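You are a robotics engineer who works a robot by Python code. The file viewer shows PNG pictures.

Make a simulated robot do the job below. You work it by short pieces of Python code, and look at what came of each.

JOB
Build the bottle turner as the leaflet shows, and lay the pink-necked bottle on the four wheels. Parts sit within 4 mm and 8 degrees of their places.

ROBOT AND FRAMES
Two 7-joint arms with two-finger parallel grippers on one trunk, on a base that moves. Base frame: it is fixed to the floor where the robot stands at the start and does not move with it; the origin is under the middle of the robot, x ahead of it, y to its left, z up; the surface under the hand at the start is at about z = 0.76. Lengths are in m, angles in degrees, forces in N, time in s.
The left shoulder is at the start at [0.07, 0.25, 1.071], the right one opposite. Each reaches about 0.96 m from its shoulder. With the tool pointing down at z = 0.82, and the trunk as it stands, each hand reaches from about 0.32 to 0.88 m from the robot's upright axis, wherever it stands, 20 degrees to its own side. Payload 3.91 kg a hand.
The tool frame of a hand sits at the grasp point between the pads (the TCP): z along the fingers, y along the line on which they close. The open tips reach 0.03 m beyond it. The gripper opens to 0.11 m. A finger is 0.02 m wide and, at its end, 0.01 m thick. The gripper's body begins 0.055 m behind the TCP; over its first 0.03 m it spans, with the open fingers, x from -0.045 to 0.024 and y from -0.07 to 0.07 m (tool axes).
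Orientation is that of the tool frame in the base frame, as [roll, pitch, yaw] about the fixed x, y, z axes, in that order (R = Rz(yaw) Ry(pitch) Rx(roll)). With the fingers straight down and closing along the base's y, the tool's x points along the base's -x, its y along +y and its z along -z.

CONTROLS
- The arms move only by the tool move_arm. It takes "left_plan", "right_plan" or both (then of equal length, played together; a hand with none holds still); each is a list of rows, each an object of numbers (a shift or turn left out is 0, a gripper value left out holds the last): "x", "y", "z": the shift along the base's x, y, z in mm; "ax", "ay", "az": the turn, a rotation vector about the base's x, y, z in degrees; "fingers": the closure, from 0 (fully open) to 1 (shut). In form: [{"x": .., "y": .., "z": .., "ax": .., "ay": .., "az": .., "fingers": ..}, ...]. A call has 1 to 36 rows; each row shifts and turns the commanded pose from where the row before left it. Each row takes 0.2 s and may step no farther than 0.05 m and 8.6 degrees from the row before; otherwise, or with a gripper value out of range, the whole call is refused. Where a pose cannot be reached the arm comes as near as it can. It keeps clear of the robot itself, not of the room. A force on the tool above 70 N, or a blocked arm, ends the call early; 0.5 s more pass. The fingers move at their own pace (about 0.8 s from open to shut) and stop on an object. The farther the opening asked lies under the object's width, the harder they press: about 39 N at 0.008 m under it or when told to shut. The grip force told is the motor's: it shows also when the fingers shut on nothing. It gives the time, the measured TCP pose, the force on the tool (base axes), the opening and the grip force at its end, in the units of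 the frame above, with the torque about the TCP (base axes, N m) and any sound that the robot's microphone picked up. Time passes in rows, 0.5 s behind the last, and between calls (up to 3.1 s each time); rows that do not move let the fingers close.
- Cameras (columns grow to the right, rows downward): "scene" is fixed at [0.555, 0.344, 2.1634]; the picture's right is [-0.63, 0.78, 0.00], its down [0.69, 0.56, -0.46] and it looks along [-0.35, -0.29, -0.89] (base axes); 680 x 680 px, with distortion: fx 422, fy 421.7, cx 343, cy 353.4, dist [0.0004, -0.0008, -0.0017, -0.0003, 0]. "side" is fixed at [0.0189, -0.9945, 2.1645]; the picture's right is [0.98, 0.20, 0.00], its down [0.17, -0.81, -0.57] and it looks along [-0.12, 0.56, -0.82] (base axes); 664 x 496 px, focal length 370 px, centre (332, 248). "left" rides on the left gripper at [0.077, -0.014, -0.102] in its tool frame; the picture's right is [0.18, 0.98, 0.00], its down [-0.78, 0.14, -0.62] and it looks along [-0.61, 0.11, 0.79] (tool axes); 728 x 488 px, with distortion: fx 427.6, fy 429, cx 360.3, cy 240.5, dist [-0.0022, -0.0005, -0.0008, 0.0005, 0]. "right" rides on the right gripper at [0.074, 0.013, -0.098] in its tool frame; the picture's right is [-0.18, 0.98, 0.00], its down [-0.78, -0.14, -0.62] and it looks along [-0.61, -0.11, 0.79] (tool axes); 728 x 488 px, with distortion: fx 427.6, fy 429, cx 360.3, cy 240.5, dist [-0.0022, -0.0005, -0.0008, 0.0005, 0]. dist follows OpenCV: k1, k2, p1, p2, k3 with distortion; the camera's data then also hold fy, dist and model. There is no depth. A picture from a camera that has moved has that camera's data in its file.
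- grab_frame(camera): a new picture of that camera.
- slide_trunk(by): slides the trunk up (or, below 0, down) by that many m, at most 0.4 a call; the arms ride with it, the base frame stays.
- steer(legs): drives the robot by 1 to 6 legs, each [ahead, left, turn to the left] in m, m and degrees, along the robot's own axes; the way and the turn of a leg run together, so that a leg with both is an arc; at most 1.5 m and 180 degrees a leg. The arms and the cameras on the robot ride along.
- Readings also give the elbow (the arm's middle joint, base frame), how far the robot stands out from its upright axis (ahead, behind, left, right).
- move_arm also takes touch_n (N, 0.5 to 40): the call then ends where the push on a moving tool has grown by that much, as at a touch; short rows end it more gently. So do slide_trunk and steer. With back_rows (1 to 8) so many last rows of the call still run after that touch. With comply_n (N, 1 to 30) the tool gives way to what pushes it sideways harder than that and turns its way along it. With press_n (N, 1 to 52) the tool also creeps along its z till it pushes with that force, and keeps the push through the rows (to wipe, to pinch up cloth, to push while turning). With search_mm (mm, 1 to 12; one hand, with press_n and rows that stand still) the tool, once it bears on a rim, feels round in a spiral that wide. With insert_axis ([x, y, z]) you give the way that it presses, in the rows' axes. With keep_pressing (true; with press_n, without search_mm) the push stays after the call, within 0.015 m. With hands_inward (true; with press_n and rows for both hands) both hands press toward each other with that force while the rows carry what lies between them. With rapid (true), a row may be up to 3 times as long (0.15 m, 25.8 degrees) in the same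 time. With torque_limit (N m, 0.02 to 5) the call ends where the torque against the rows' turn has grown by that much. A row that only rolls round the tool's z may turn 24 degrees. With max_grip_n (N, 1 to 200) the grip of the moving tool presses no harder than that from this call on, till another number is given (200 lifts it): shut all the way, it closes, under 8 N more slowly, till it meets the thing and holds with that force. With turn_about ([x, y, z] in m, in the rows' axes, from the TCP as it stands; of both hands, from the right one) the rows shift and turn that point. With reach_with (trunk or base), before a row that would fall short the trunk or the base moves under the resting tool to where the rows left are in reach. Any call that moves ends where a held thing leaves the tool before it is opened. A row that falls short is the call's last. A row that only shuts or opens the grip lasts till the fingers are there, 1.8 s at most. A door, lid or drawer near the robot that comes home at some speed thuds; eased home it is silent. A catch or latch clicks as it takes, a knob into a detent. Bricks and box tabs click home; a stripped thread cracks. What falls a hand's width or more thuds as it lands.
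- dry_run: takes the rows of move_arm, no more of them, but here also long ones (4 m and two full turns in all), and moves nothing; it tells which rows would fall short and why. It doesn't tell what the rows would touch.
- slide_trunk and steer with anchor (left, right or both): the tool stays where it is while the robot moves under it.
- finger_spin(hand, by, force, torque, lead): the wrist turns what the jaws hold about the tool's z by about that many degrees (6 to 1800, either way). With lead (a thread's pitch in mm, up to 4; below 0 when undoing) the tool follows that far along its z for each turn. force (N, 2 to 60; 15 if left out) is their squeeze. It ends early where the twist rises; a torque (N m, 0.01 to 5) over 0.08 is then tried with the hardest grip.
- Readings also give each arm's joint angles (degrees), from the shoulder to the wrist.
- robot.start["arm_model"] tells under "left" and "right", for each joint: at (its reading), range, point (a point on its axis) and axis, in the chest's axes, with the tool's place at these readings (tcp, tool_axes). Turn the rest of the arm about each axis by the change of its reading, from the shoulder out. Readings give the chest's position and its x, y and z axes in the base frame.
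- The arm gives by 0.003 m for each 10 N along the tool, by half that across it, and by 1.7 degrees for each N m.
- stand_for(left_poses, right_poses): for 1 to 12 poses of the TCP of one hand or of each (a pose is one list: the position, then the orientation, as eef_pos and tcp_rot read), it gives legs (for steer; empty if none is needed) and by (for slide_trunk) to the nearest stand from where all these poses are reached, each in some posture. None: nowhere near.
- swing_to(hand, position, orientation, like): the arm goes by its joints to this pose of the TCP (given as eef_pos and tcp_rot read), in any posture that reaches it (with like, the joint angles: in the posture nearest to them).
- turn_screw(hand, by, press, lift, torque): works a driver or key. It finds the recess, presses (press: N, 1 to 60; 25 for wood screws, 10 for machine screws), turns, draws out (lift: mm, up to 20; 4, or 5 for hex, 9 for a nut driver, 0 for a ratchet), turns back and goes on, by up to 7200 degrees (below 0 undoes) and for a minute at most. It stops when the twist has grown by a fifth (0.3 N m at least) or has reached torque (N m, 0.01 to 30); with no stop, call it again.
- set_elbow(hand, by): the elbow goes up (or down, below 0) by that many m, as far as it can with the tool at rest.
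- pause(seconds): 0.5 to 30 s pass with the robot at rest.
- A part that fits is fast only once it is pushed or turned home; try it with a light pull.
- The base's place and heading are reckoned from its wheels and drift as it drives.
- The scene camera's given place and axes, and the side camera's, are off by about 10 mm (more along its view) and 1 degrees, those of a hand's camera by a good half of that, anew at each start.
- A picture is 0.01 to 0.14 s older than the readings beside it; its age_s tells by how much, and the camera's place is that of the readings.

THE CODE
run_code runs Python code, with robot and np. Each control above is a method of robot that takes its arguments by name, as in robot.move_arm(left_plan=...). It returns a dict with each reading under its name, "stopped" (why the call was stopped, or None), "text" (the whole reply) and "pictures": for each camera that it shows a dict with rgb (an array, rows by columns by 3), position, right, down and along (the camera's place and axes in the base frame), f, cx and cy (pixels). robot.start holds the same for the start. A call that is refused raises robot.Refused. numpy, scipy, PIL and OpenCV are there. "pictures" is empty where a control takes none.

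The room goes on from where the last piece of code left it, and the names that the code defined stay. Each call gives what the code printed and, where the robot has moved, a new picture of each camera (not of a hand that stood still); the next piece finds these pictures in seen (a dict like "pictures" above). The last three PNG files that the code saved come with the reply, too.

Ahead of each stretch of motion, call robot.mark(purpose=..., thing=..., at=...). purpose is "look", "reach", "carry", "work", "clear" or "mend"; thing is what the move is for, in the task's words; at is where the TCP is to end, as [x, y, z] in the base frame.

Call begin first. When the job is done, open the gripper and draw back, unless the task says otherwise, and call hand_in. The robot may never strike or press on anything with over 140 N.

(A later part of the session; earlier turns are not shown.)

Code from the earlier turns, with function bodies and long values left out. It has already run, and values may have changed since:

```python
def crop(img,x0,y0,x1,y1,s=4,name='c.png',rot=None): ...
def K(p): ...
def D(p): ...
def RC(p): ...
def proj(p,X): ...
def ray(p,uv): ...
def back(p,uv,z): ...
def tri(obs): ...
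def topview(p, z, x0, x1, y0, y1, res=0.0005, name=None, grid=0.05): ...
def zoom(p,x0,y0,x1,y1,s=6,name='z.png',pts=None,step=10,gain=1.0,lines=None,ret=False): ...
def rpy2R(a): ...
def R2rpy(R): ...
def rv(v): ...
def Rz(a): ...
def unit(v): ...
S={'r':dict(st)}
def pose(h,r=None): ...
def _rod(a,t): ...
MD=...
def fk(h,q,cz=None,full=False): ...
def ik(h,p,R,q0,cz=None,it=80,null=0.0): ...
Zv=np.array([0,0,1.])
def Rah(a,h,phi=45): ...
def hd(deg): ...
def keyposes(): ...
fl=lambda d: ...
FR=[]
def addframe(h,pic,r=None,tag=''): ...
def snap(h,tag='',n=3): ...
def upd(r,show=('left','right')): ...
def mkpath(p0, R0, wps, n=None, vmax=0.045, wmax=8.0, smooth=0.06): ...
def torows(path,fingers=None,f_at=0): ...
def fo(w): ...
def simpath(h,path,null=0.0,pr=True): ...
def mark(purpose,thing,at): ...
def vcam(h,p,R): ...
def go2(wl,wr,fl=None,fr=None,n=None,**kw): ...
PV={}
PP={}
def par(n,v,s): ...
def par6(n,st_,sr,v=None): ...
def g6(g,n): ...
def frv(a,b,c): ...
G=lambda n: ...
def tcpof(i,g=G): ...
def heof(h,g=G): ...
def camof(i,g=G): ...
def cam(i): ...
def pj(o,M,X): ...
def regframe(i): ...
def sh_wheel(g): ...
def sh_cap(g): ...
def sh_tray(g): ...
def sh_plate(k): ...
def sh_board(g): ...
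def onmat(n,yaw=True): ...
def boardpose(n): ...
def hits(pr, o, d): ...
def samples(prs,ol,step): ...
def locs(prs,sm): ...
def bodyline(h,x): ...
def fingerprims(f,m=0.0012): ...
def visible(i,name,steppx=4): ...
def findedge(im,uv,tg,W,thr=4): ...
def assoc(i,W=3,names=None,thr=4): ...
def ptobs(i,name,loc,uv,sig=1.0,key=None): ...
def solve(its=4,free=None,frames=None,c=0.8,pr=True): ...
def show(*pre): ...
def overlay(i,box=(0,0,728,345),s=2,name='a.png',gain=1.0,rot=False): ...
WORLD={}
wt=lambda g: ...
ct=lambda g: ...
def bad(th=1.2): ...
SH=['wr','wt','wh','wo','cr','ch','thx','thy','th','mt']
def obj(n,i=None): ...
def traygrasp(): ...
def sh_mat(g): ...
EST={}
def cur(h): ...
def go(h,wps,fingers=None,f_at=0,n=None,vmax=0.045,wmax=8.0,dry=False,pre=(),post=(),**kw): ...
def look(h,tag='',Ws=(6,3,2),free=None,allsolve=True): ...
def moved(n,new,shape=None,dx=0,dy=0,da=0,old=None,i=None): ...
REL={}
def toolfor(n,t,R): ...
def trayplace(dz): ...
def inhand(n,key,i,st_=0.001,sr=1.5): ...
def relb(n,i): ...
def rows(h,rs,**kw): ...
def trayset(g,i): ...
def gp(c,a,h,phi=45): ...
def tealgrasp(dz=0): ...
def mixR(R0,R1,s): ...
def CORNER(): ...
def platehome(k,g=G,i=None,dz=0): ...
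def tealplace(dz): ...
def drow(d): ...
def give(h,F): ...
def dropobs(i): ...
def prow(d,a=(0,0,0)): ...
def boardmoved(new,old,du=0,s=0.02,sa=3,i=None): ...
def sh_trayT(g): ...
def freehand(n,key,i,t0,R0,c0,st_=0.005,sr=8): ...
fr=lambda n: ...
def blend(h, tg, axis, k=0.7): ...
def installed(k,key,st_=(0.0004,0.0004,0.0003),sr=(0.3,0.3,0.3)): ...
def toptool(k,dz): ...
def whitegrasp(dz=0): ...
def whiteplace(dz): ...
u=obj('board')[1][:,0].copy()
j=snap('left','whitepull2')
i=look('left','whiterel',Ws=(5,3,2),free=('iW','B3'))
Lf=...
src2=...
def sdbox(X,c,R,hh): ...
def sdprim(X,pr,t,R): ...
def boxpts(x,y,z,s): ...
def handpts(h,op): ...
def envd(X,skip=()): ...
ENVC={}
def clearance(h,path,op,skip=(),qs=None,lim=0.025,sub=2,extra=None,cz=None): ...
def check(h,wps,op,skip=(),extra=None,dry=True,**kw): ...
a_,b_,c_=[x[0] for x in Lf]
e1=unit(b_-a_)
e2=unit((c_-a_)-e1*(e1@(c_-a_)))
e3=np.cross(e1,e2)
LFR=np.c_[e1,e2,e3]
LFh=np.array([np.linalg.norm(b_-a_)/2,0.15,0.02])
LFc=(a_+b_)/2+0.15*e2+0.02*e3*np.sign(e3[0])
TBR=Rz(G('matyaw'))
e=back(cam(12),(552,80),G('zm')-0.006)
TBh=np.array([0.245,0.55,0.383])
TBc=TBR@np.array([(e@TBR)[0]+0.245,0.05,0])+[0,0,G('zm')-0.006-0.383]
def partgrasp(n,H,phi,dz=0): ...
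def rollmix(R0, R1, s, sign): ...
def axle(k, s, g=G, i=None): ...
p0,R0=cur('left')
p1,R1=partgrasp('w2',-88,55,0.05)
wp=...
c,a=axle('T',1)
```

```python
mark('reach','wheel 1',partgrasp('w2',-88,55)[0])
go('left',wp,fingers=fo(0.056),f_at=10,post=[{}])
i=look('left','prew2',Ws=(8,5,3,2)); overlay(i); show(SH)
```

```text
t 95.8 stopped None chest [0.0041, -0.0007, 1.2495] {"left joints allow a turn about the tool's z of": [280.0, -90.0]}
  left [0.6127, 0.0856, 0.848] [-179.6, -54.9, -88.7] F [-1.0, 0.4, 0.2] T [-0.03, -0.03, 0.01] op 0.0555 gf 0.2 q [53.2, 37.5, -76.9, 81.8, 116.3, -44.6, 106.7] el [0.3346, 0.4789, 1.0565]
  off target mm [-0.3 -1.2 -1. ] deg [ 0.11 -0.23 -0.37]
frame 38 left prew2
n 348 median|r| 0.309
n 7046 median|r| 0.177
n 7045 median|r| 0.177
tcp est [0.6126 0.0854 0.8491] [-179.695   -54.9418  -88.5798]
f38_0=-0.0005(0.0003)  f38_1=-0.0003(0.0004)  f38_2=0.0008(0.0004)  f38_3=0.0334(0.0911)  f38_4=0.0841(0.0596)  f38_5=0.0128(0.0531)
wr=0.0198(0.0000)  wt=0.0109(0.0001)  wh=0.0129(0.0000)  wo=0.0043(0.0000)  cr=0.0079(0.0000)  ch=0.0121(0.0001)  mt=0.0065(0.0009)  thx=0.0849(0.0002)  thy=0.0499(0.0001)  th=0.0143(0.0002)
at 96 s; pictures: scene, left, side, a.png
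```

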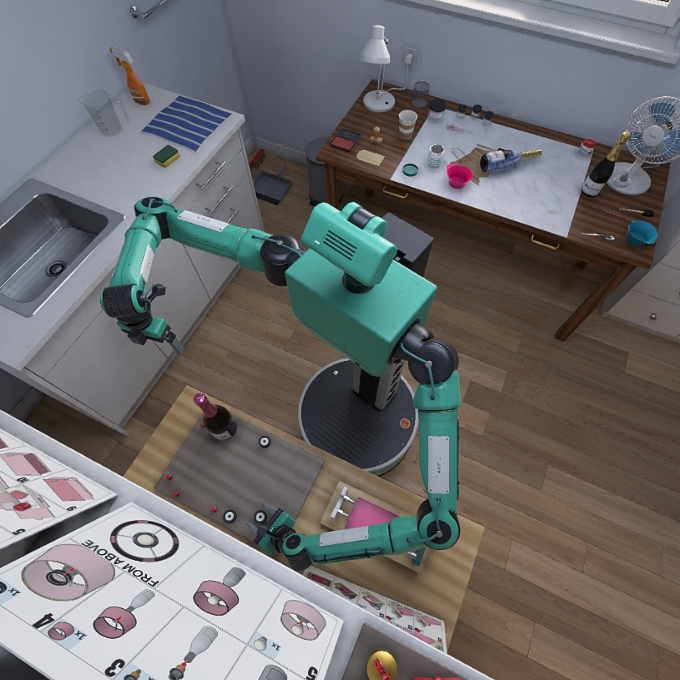

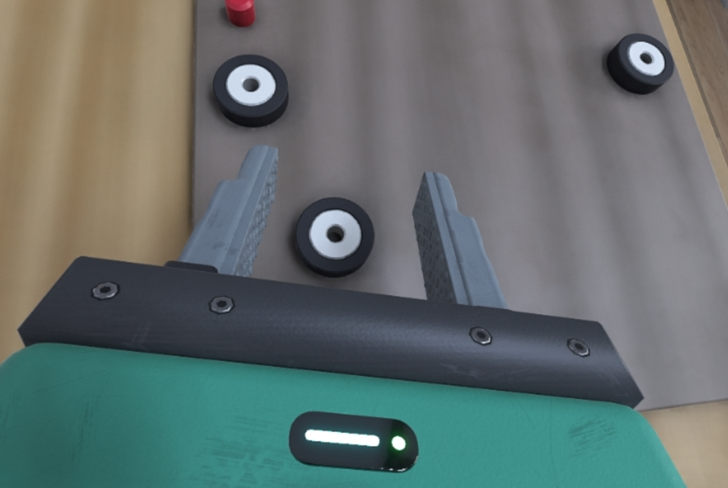

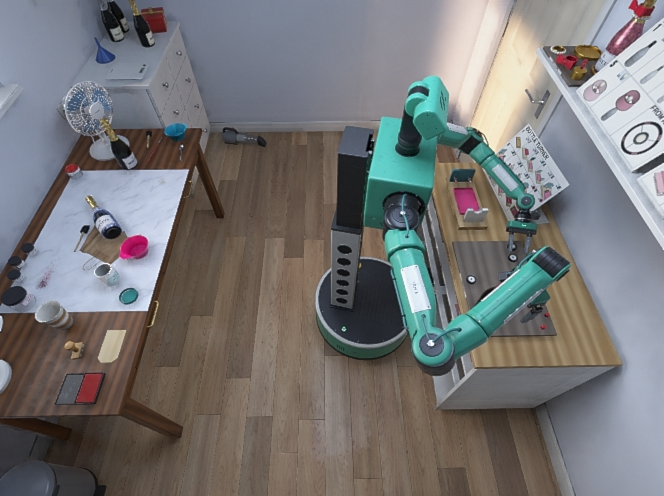

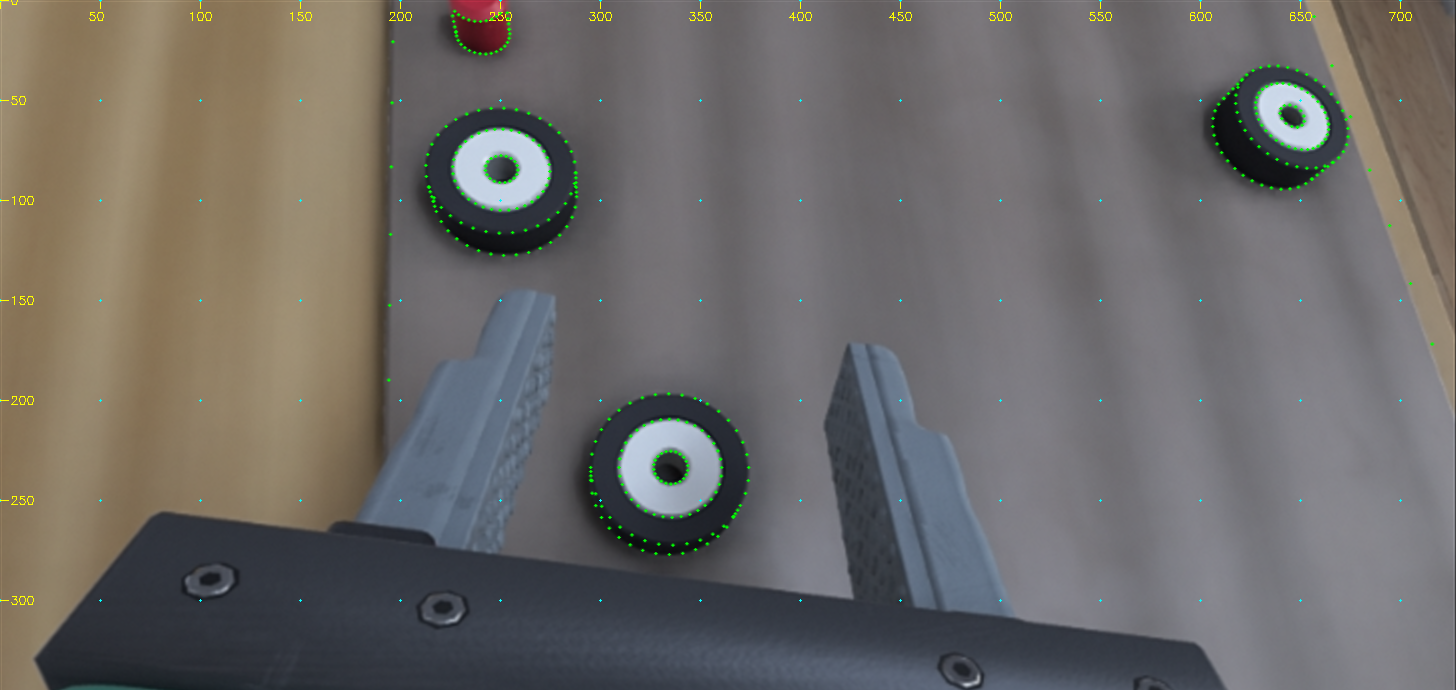

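```python
def partgrasp(n,H,phi,dz=0):
    t,R=obj(n); return gp(t+[0,0,0.0005+dz]+0.001*hd(H),-Zv,hd(H),phi)
GR={}
def pick(h,n,H,phi,w):
    go(h,[partgrasp(n,H,phi)],vmax=0.016)
    rows(h,[{'fingers':fo(w)}])
    moved(n,n+'g')
    i=look(h,n+'grip',Ws=(8,5,3,2),free=n+'g',allsolve=False); show([n+'x',n+'y',n+'gx',n+'gy'])
    inhand(n,'h'+n+'_',i,0.0005,1.5); GR[n]=phi
    t,R=REL[n](G); print('in hand',t,R[:,2],'corner',CORNER())
    return i
def fitpose(n,k,s,d,up=0,roll=0):
    # the part's inner face d before the collar face
    c,a=axle(k,s); t,R=REL[n](G); at=-R[:,2]
    yt=unit(np.array([0,1.,0])-at*at[1]); yw=rv(a*roll)@unit(np.cross(a,-Zv))
    Q=np.c_[a,yw,np.cross(a,yw)]@np.c_[at,yt,np.cross(at,yt)].T
    return c-d*a+[0,0,up]-Q@t,Q
def heldpts(n):
    t,R=REL[n](G); pr=WORLD[n][0](G)[0]; th=np.arange(24)*np.pi/12
    return {'part':(np.vstack([np.c_[pr[3]*np.cos(th),pr[3]*np.sin(th),np.full(24,z)] for z in pr[5:7]])@R.T+t,0)}
i=pick('left','w2',-88,55,0.03); overlay(i,(240,110,460,290),6,gain=1.3)
def toteal(h,n,s):
    p0,R0=cur(h); p1,R1=fitpose(n,'T',s,0.029)
    return [(p0+[0,0,0.04],R0,2),(p0*0.9+p1*0.1+[0,0,0.12],Rz(-2)@mixR(R0,R1,0.12)),(np.r_[(p0*0.5+p1*0.5)[:2],0.975],Rz(-5)@mixR(R0,R1,0.55)),(np.r_[(p0*0.08+p1*0.92)[:2],0.935],mixR(R0,R1,0.95)),(p1+[0,0,0.04],R1),(p1,R1,2)]
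wp=toteal('left','w2',1); check('left',wp,0.04,skip=['w2'],extra=heldpts('w2'));
```

```text
t 97.1 stopped None chest [0.0042, -0.0009, 1.2495] {"left joints allow a turn about the tool's z of": [270.0, -90.0]}
  left [0.6146, 0.0858, 0.7987] [-179.7, -54.8, -88.1] F [1.1, -0.7, -0.6] T [0.01, 0.0, 0.01] op 0.0555 gf 0.0 q [49.0, 34.4, -75.4, 75.4, 117.0, -44.6, 100.5] el [0.3318, 0.4598, 1.0293]
  off target mm [ 1.5 -0.2 -0.1] deg [ 0.21 -0.17  0.15]
t 97.7 stopped None chest [0.004, -0.0008, 1.2495] {'left_mean force': [-0.01, 0.34, -0.13], 'right_mean force': [0.07, 0.32, 0.14], "left joints allow a turn about the tool's z of": [270.0, -90.0]}
  left [0.6154, 0.0868, 0.7975] [-179.7, -54.8, -88.1] F [-0.1, -0.2, 0.0] T [0.01, -0.02, -0.01] op 0.0388 gf 35.3 q [49.0, 34.3, -75.4, 75.2, 117.0, -44.7, 100.5] el [0.3318, 0.4598, 1.0293]
frame 39 left w2grip
n 202 median|r| 0.291
tcp est [0.6142 0.0857 0.7987] [-179.6412  -54.8917  -88.2965]
f39_0=-0.0003(0.0002)  f39_1=-0.0012(0.0002)  f39_2=0.0009(0.0003)  f39_3=-0.0140(0.1031)  f39_4=0.0017(0.0738)  f39_5=-0.0920(0.0714)
w2x=0.6137(0.0000)  w2y=0.0688(0.0000)  w2gx=0.6149(0.0002)  w2gy=0.0687(0.0001)
in hand [-0.011  -0.      0.0285] [ 0.8181 -0.0036 -0.5751] corner [-0.01    0.      0.0293]
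19 rows, max step [42.5  7.6] every row is in reach
0 [0.614 0.086 0.799] [ 49.  34. -75.  74. 117. -45. 100.] 0.0 [0.33 0.46 1.03]
4 [0.598 0.107 0.893] [ 60.  42. -81.  90. 110. -47. 119.] 0.0001 [0.34 0.5  1.1 ]
8 [0.524 0.203 0.955] [ 78.  55. -93. 111.  92. -65. 146.] 0.0 [0.31 0.56 1.2 ]
12 [0.439 0.313 0.958] [  85.   63. -102.  124.   77.  -88.  161.] 0.0 [0.27 0.59 1.23]
16 [0.361 0.413 0.891] [  77.   67. -112.  127.   58. -100.  170.] 0.0 [0.23 0.61 1.2 ]
19 [0.356 0.42  0.836] [  69.   65. -112.  122.   52.  -96.  171.] 0.0 [0.24 0.6  1.18]
clearance: part/mat 0@0.0, finger/mat 0@0.0, part/tray 2@19.0, part/table 6@0.0, finger/table 6@0.0, part/teal 9@17.5, finger/tray 9@19.0, body/w1 10@0.0, part/board 12@19.0, finger/teal 19@19.0, finger/w1 19@0.0, finger/board 20@19.0, body/mat 20@0.0, camera/white 21@19.0, part/w1 24@0.0
at 98 s; pictures: scene, left, side, a.png
```

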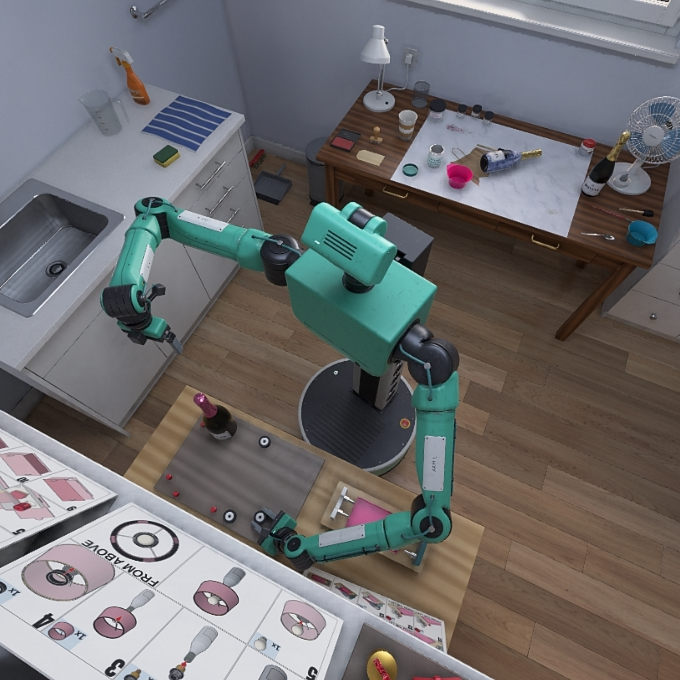

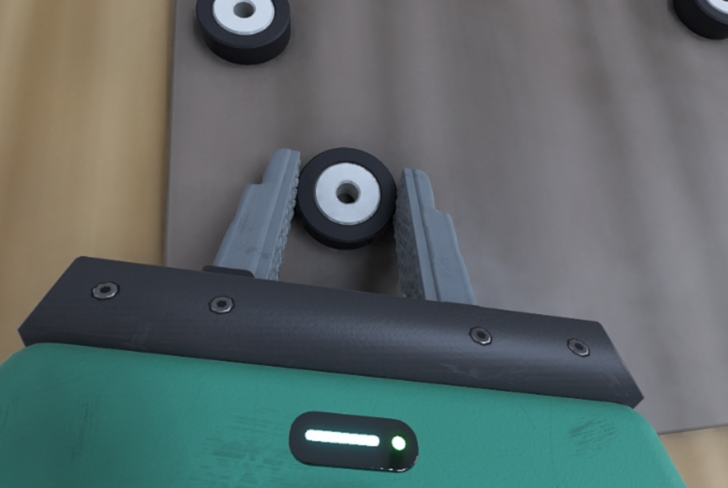

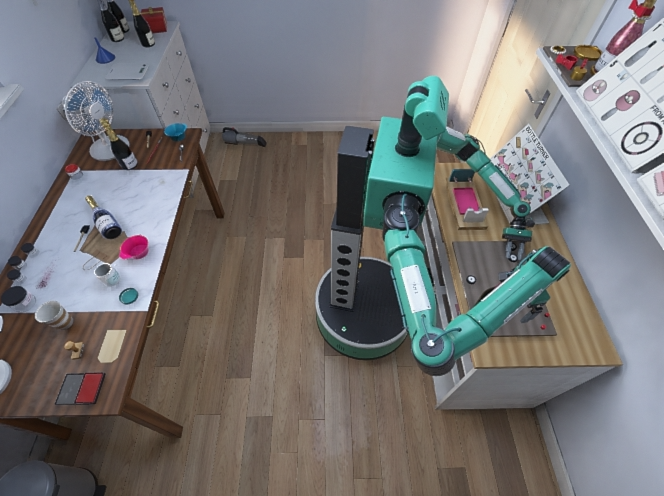

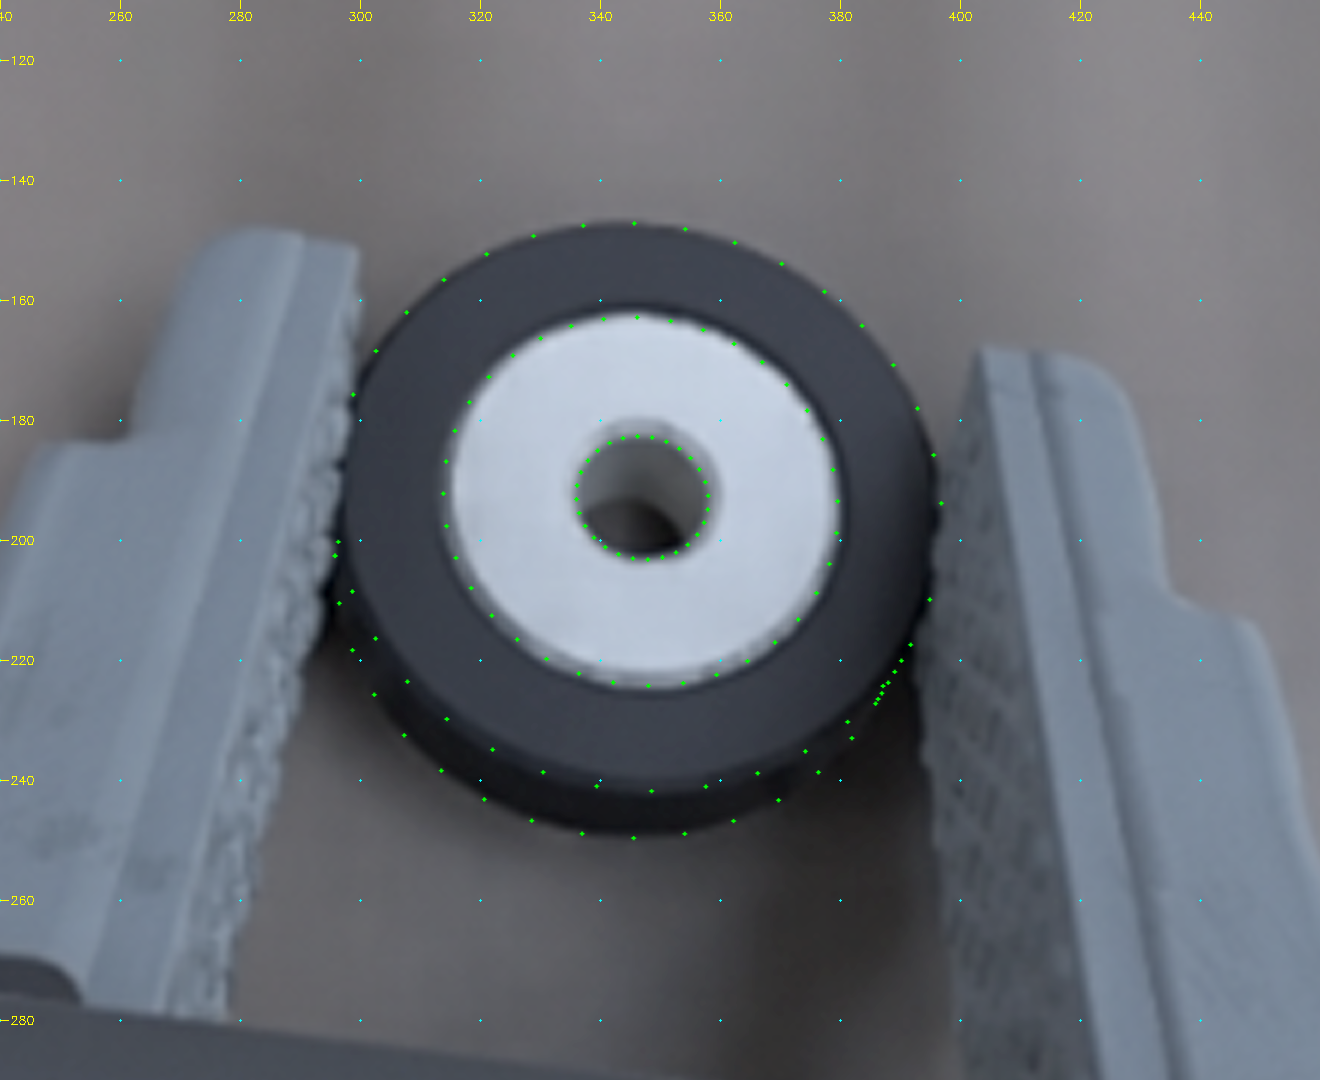

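```python
def toteal(h,n,s):
    p0,R0=cur(h); p1,R1=fitpose(n,'T',s,0.029,0.008)
    return [(p0+[0,0,0.04],R0,2),(p0*0.9+p1*0.1+[0,0,0.12],Rz(-2)@mixR(R0,R1,0.12)),(np.r_[(p0*0.5+p1*0.5)[:2],0.975],Rz(-5)@mixR(R0,R1,0.55)),(np.r_[(p0*0.08+p1*0.92)[:2],0.935],mixR(R0,R1,0.95)),(p1+[0,0,0.04],R1),(p1,R1,2.5)]
mark('carry','wheel 1',fitpose('w2','T',1,0)[0])
go('left',toteal('left','w2',1),post=[{}])
NB=[3]
def newboard(s=0.001,sa=0.25):
    NB[0]+=1; boardmoved('B%d_'%NB[0],S['B'],0,s,sa)
    for k,n in(('T','teal'),('W','white')):
        key='i%s%d_'%(k,NB[0]); old=S.get('i'+k,'i'+k); WORLD[n]=(WORLD[n][0],installed(k,key,(0.0002,0.0003,0.0004),(0.3,1.0,0.1))); PV[key+'4']=PV[old+'4']; S['i'+k]=key
def fiterr(n,k,s,i):
    c,a=axle(k,s,i=i); t,R=FR[i]['objs'][n][1](G,i); side=unit(np.cross(Zv,a)); e=t-c
    print('before collar %.2f  side %.2f  up %.2f mm; tilt side %.2f up %.2f deg'%(-e@a*1e3,e@side*1e3,e@np.cross(a,side)*1e3,np.degrees(-R[:,2]@side),np.degrees(-R[:,2]@np.cross(a,side))))
    return -e@a
def FREE(n): return ('h'+n+'_',S['B'],S['iT'],S['iW'])
newboard()
i=look('left','w2pre',Ws=(8,5,3,2),free=FREE('w2')); overlay(i,(80,20,560,310),2.8,gain=1.4); show(*FREE('w2')); fiterr('w2','T',1,i)
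```

```text
t 102.0 stopped None chest [0.0033, -0.0009, 1.2486] {"left joints allow a turn about the tool's z of": [350.0, 0.0]}
  left [0.3559, 0.4206, 0.8436] [-179.8, 35.2, -76.8] F [0.0, -0.4, -0.8] T [-0.03, 0.02, -0.04] op 0.0388 gf 35.4 q [73.0, 65.1, -115.8, 123.4, 52.8, -96.3, 172.7] el [0.2447, 0.6044, 1.183]
  off target mm [-0.1  0.1 -0.3] deg [ 0.13 -0.14 -0.05]
frame 40 left w2pre
n 253 median|r| 0.228
n 7500 median|r| 0.18
n 7502 median|r| 0.18
tcp est [0.3556 0.4214 0.8436] [-179.8055   35.183   -76.8134]
f40_0=-0.0002(0.0007)  f40_1=0.0003(0.0007)  f40_2=0.0000(0.0003)  f40_3=-0.0430(0.0953)  f40_4=-0.0113(0.0963)  f40_5=-0.0219(0.1108)
hw2_0=-0.0001(0.0002)  hw2_1=-0.0001(0.0001)  hw2_2=0.0001(0.0003)  hw2_3=0.1460(1.2573)  hw2_4=0.6764(0.5799)  hw2_5=0.2501(0.9951)
B4_x=0.4054(0.0007)  B4_y=0.3687(0.0007)  B4_yaw=103.4385(0.1532)
iT4_0=0.0000(0.0002)  iT4_1=0.0001(0.0002)  iT4_2=0.0003(0.0003)  iT4_3=-0.1910(0.1904)  iT4_4=-0.7024(0.2242)  iT4_5=0.0030(0.0923)
iW4_0=0.0000(0.0002)  iW4_1=0.0000(0.0003)  iW4_2=0.0000(0.0004)  iW4_3=0.0000(0.3000)  iW4_4=0.0000(1.0000)  iW4_5=0.0000(0.1000)
before collar 27.28  side 0.34  up 7.03 mm; tilt side -0.64 up 0.09 deg
at 102 s; pictures: scene, left, side, a.png
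```

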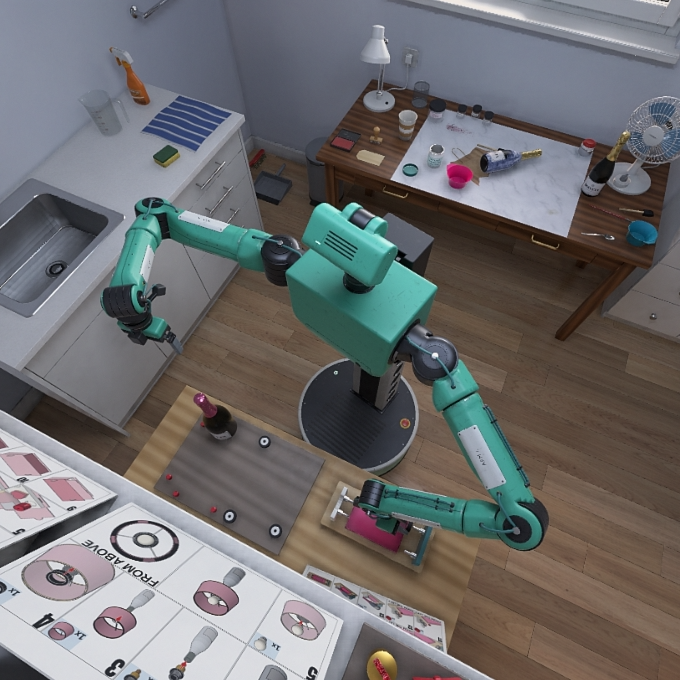

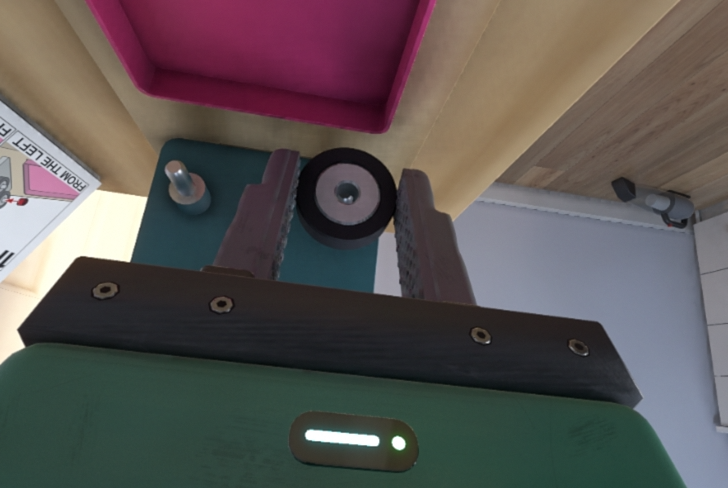

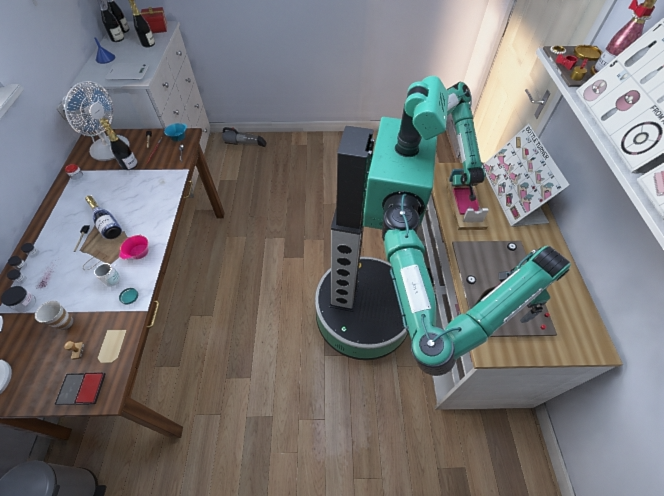

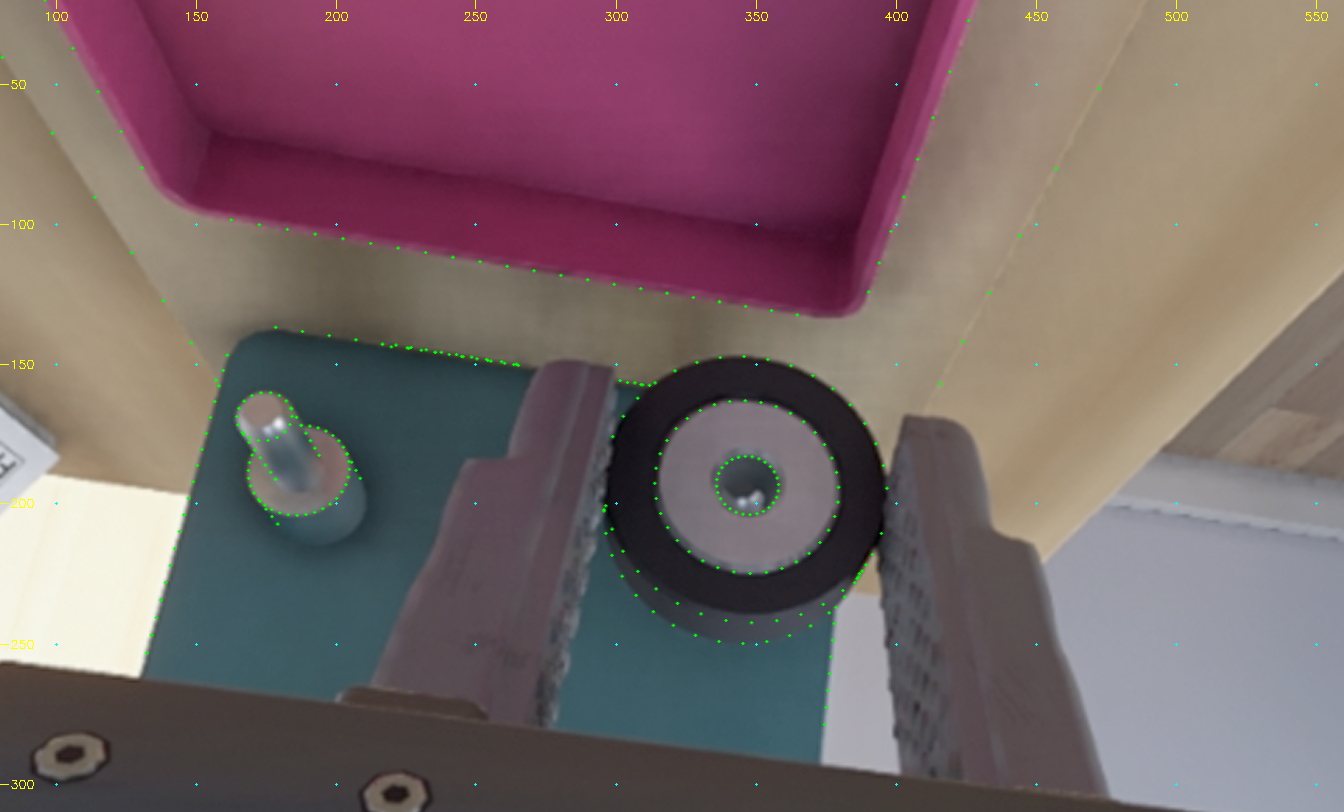

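```python
def tight(n):
    for k,s in zip('345',(0.2,0.4,0.2)): PP['h'+n+'_'+k]=(0.,s)
tight('w2'); solve(2,free=lambda n:n.startswith(FREE('w2')+('f40_',)),frames=[40]); EST['left']=tcpof(40); fiterr('w2','T',1,40)
rg=MD['left']['rng'].copy(); MD['left']['rng'][6]=[-260,260]
qq={ro:ik('left',*fitpose('w2','T',1,0.024,0,ro),S['r']['left_joint angles'])[0] for ro in(-5,0,5)}; MD['left']['rng']=rg; print(qq)
ro=min(qq,key=lambda k:qq[k][6])
go('left',[fitpose('w2','T',1,0.0245,0,ro)],vmax=0.004,wmax=2)
i=look('left','w2pre2',Ws=(5,3,2),allsolve=False); overlay(i,(80,20,560,310),2.8,gain=1.4); fiterr('w2','T',1,i)
```

```text
n 255 median|r| 0.212
before collar 27.39  side 0.37  up 7.14 mm; tilt side -0.38 up 0.54 deg
{-5: array([  71.49  ,   65.8283, -116.307 ,  123.893 ,   47.7315,  -94.5497,  176.0319]), 0: array([  72.2923,   65.2808, -115.7895,  121.9445,   52.7956,  -94.5256,  171.7399]), 5: array([  72.9848,   64.5644, -115.4308,  119.7909,   57.6873,  -94.7665,  167.5093])}
t 103.5 stopped None chest [0.0032, -0.0007, 1.2486] {"left joints allow a turn about the tool's z of": [340.0, 0.0]}
  left [0.3579, 0.4249, 0.8377] [173.9, 34.4, -79.9] F [-0.2, 0.3, -0.4] T [0.01, -0.02, -0.01] op 0.0388 gf 35.0 q [72.7, 64.7, -115.0, 120.3, 57.6, -95.2, 168.0] el [0.2484, 0.6037, 1.1849]
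  off target mm [1.  0.1 1. ] deg [-0.08  0.02  0.17]
frame 41 left w2pre2
n 240 median|r| 0.216
tcp est [0.3576 0.4248 0.8366] [173.8487  34.3072 -80.0113]
f41_0=-0.0002(0.0001)  f41_1=-0.0006(0.0002)  f41_2=-0.0008(0.0001)  f41_3=-0.0282(0.0763)  f41_4=-0.0141(0.0836)  f41_5=-0.0314(0.0654)
before collar 24.67  side -0.64  up -0.13 mm; tilt side 0.09 up -0.16 deg
at 103 s; pictures: scene, left, side, a.png
```

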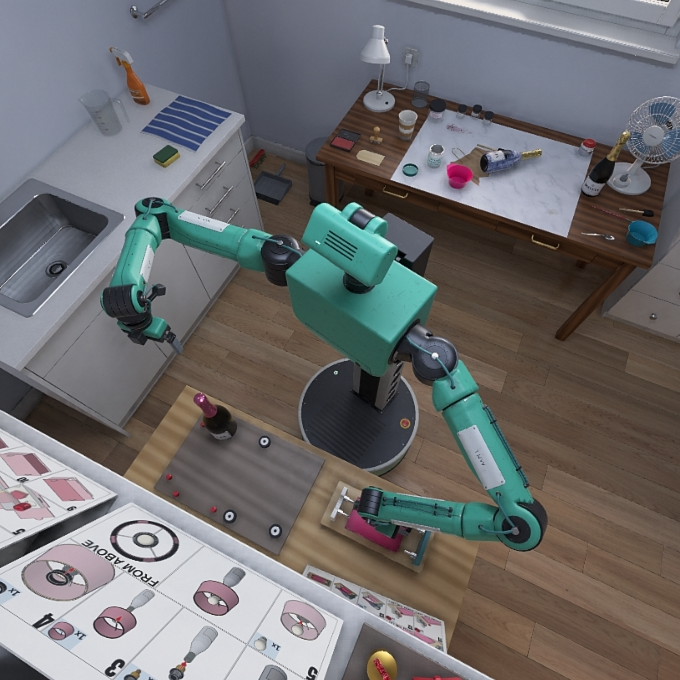

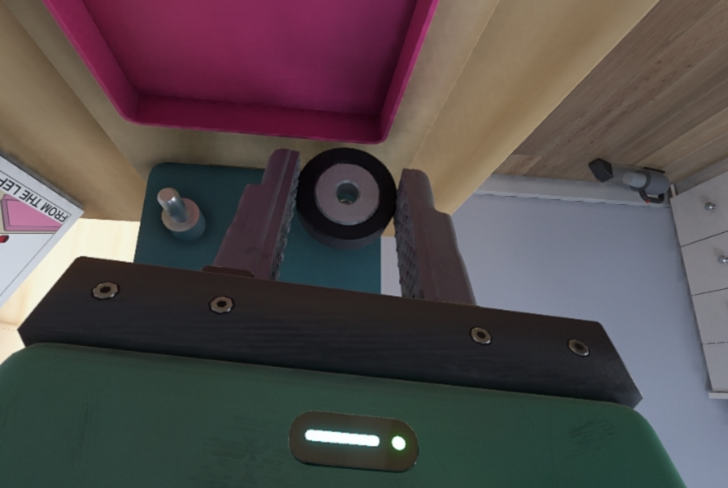

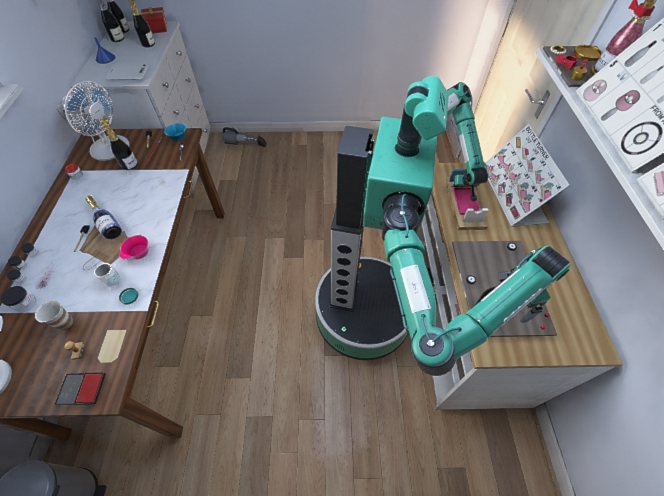

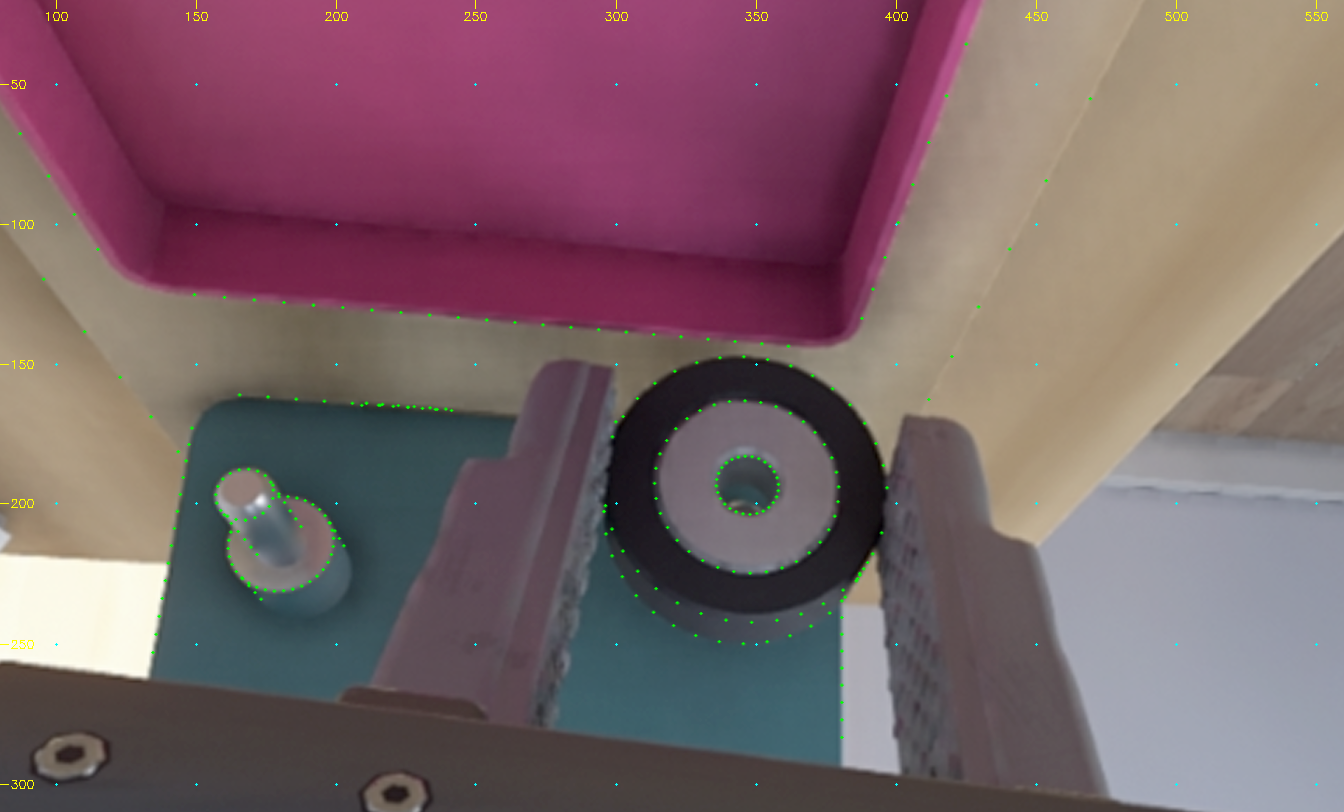

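```python
def slideon(h,n,k,s,ro,dend,touch=3.5,vmax=0.0035):
    c,a=axle(k,s); blend(h,fitpose(n,k,s,0.023,0,ro),a,0.75)
    return go(h,[fitpose(n,k,s,0.0228,0,ro)+(1.5,),fitpose(n,k,s,0.018,0,ro)+(1.6,),fitpose(n,k,s,dend,0,ro)],vmax=vmax,touch_n=touch)
mark('work','wheel 1',fitpose('w2','T',1,0,0,ro)[0])
slideon('left','w2','T',1,ro,-0.0012)
newboard()
i=look('left','w2on',Ws=(5,3,2),free=FREE('w2')[1:],allsolve=False); overlay(i,(80,20,560,310),2.8,gain=1.4); fiterr('w2','T',1,i)
```

```text
t 105.8 stopped None chest [0.0033, -0.001, 1.2487] {"left joints allow a turn about the tool's z of": [340.0, -10.0]}
  left [0.3511, 0.4497, 0.8378] [173.9, 34.4, -79.9] F [0.4, 0.0, -0.1] T [-0.06, -0.03, -0.03] op 0.0388 gf 35.2 q [72.7, 68.5, -115.2, 120.5, 55.8, -93.8, 164.8] el [0.2233, 0.6171, 1.1914]
  off target mm [ 0.3 -0.1  1.5] deg [-0.08  0.02  0.17]
frame 42 left w2on
n 284 median|r| 0.456
tcp est [0.351  0.45   0.8375] [173.7567  34.1617 -80.0505]
f42_0=-0.0003(0.0007)  f42_1=0.0004(0.0007)  f42_2=-0.0004(0.0002)  f42_3=-0.1585(0.0988)  f42_4=0.0629(0.0874)  f42_5=-0.0131(0.1101)
before collar 0.29  side 0.09  up 0.14 mm; tilt side -0.06 up 1.75 deg
at 106 s; pictures: scene, left, side, a.png
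```

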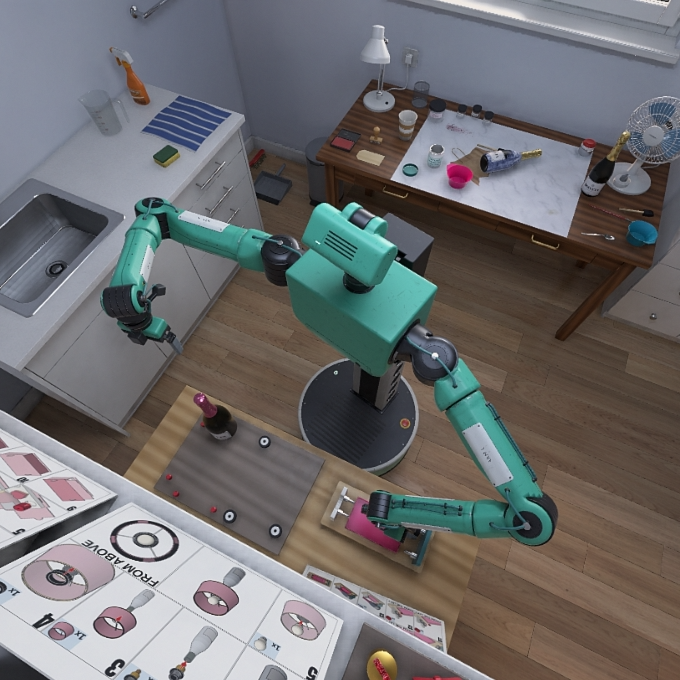

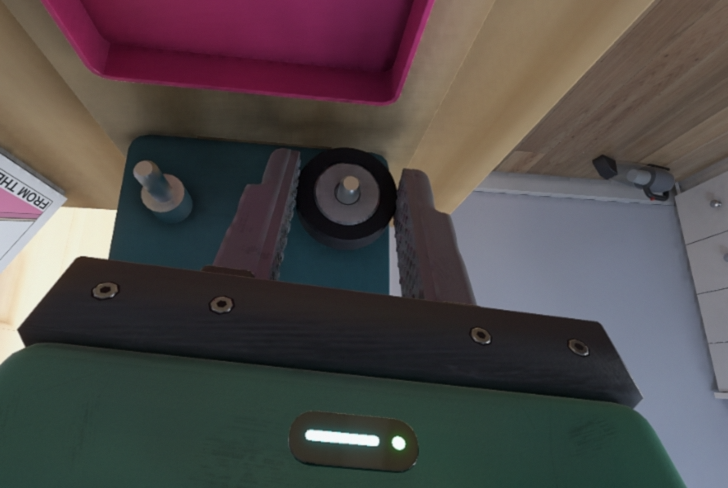

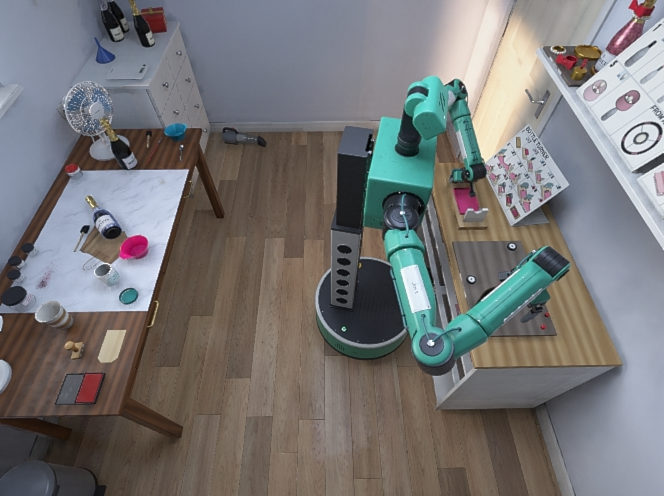

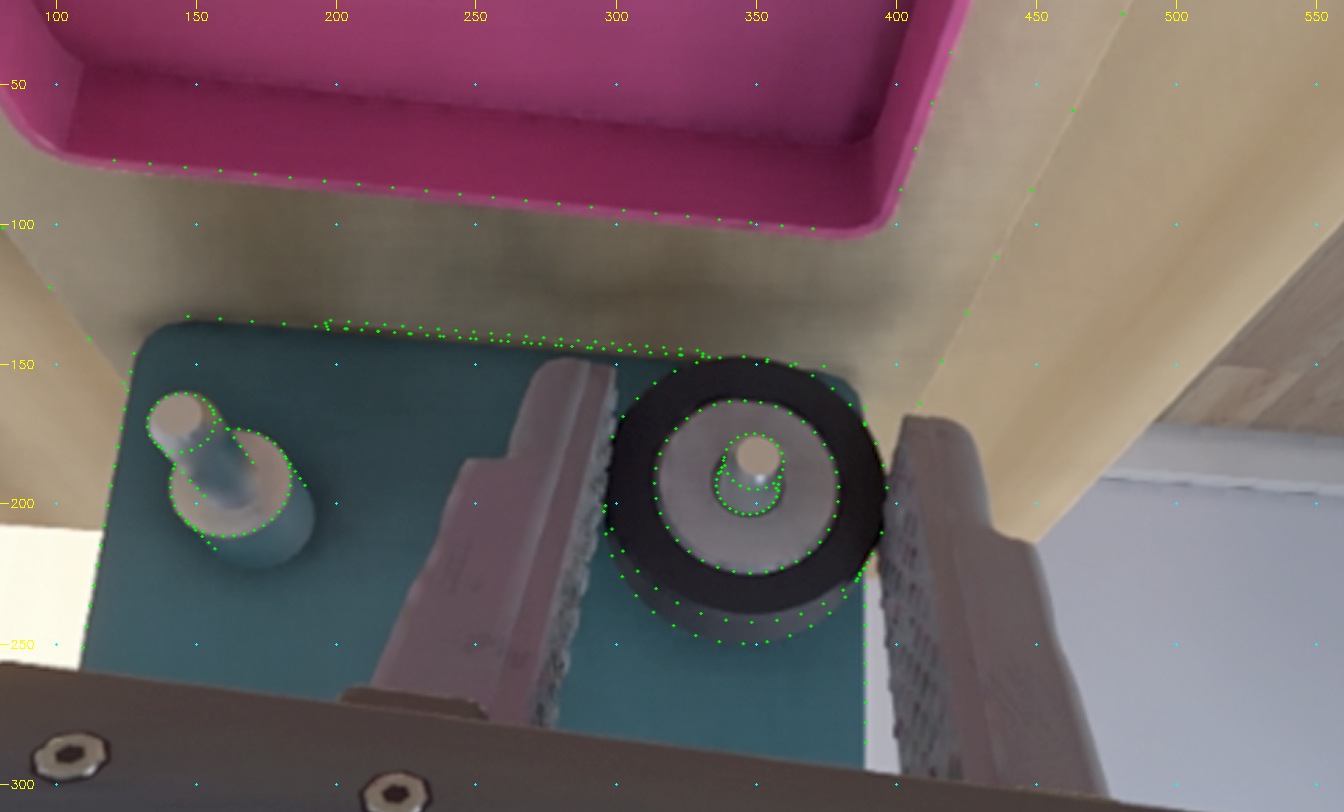

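```python
dropobs(42)
def onaxle(n,k,s,d0):
    key='on'+n; par(key,d0,0.002)
    def pl(g,i):
        c,a=axle(k,s,g,i); x=unit(np.cross(Zv,a)); return c-a*g(key)-Zv*(0.00025 if n[0]=='w' else 0),np.c_[x,np.cross(-a,x),-a]
    WORLD[n]=(WORLD[n][0],pl)
c,a=axle('T',1)
r=rows('left',[prow(0.6*a+[0,0,-0.3]),{},{}])
mark('clear','wheel 1',cur('left')[0]+[0,0,0.06])
r=rows('left',[{'fingers':fo(0.054)}]); onaxle('w2','T',1,0.0005)
def fromteal(h,n,H,phi=55):
    p0,R0=cur(h); p1,R1=partgrasp(n,H,phi,0.045)
    return [(p0-0.006*u+[0,0,0.04],R0,1.5),(np.r_[(p0*0.93+p1*0.07)[:2],0.935],mixR(R0,R1,0.07)),(np.r_[(p0*0.6+p1*0.4)[:2],0.965],Rz(-6)@mixR(R0,R1,0.45)),(np.r_[(p0*0.08+p1*0.92)[:2],0.885],mixR(R0,R1,0.95)),(p1+[0,0,0.012],R1),(p1,R1,3)]
for H in(-95,-110):
    wp=fromteal('left','w4',H); check('left',wp+[partgrasp('w4',H,55)],0.054,dry=H==-110)
```

```text
t 106.5 stopped None chest [0.003, -0.0011, 1.2487] {'left_mean force': [-0.24, -2.49, 1.36], 'right_mean force': [-0.14, 0.03, 0.09], "left joints allow a turn about the tool's z of": [340.0, -10.0]}
  left [0.3512, 0.4497, 0.8377] [173.9, 34.4, -80.0] F [-0.7, -1.6, 1.2] T [-0.03, 0.0, 0.04] op 0.0388 gf 35.0 q [72.7, 68.5, -115.2, 120.4, 55.9, -93.8, 164.8] el [0.2247, 0.6132, 1.1918]
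t 107.2 stopped None chest [0.0032, -0.0006, 1.2486] {'left_mean force': [-0.35, -1.16, 0.27], 'right_mean force': [-0.17, 0.22, 0.12], "left joints allow a turn about the tool's z of": [340.0, -10.0]}
  left [0.3502, 0.4504, 0.8347] [173.9, 34.4, -80.0] F [-0.9, 0.1, -0.5] T [0.0, 0.01, 0.03] op 0.0537 gf 0.2 q [72.6, 68.4, -115.2, 120.2, 55.9, -93.8, 164.7] el [0.2247, 0.6132, 1.1918]
18 rows, max step [44.7  7.9] 
0 [0.351 0.451 0.837] [  73.   68. -115.  120.   56.  -93.  164.] 0.0 [0.22 0.61 1.19]
4 [0.36  0.396 0.938] [  84.   72. -109.  130.   70.  -98.  161.] 0.0 [0.21 0.62 1.23]
8 [0.384 0.243 0.965] [  83.   63. -100.  132.   85.  -77.  157.] 0.0 [0.26 0.6  1.22]
12 [0.411 0.073 0.914] [ 69.  47. -97. 123.  82. -48. 158.] 0.0 [0.34 0.53 1.15]
16 [ 0.434 -0.067  0.848] [ 57.  31. -95. 104.  86. -26. 143.] 0.0 [0.36 0.44 1.05]
18 [ 0.434 -0.067  0.799] [ 52.  29. -96.  98.  91. -24. 133.] 0.0 [0.35 0.43 1.03]
clearance: finger/mat 1@18.0, finger/table 6@18.0, finger/w2 6@0.5, finger/w4 7@18.0, finger/teal 14@0.0, finger/board 18@0.0, body/mat 20@18.0, finger/tray 22@0.0
19 rows, max step [42.8  7.6] every row is in reach
0 [0.351 0.451 0.837] [  73.   68. -115.  120.   56.  -93.  164.] 0.0 [0.22 0.61 1.19]
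4 [0.359 0.402 0.937] [  84.   72. -110.  130.   70.  -98.  160.] 0.0 [0.21 0.62 1.23]
8 [0.383 0.262 0.962] [  84.   63. -102.  130.   87.  -81.  151.] 0.0 [0.27 0.6  1.23]
12 [0.409 0.103 0.923] [ 73.  48. -97. 120.  93. -58. 143.] 0.0 [0.34 0.53 1.16]
16 [ 0.436 -0.054  0.866] [ 57.  30. -90. 101. 104. -42. 120.] 0.0 [0.37 0.43 1.06]
19 [ 0.438 -0.068  0.799] [ 50.  26. -89.  91. 107. -41. 109.] 0.0 [0.35 0.4  1.01]
clearance: finger/mat 1@19.0, finger/table 6@19.0, finger/w2 6@1.0, finger/w4 7@19.0, finger/teal 14@0.0, finger/board 18@0.0, body/mat 20@19.0, finger/tray 22@0.0
at 107 s; pictures: scene, left, side
```

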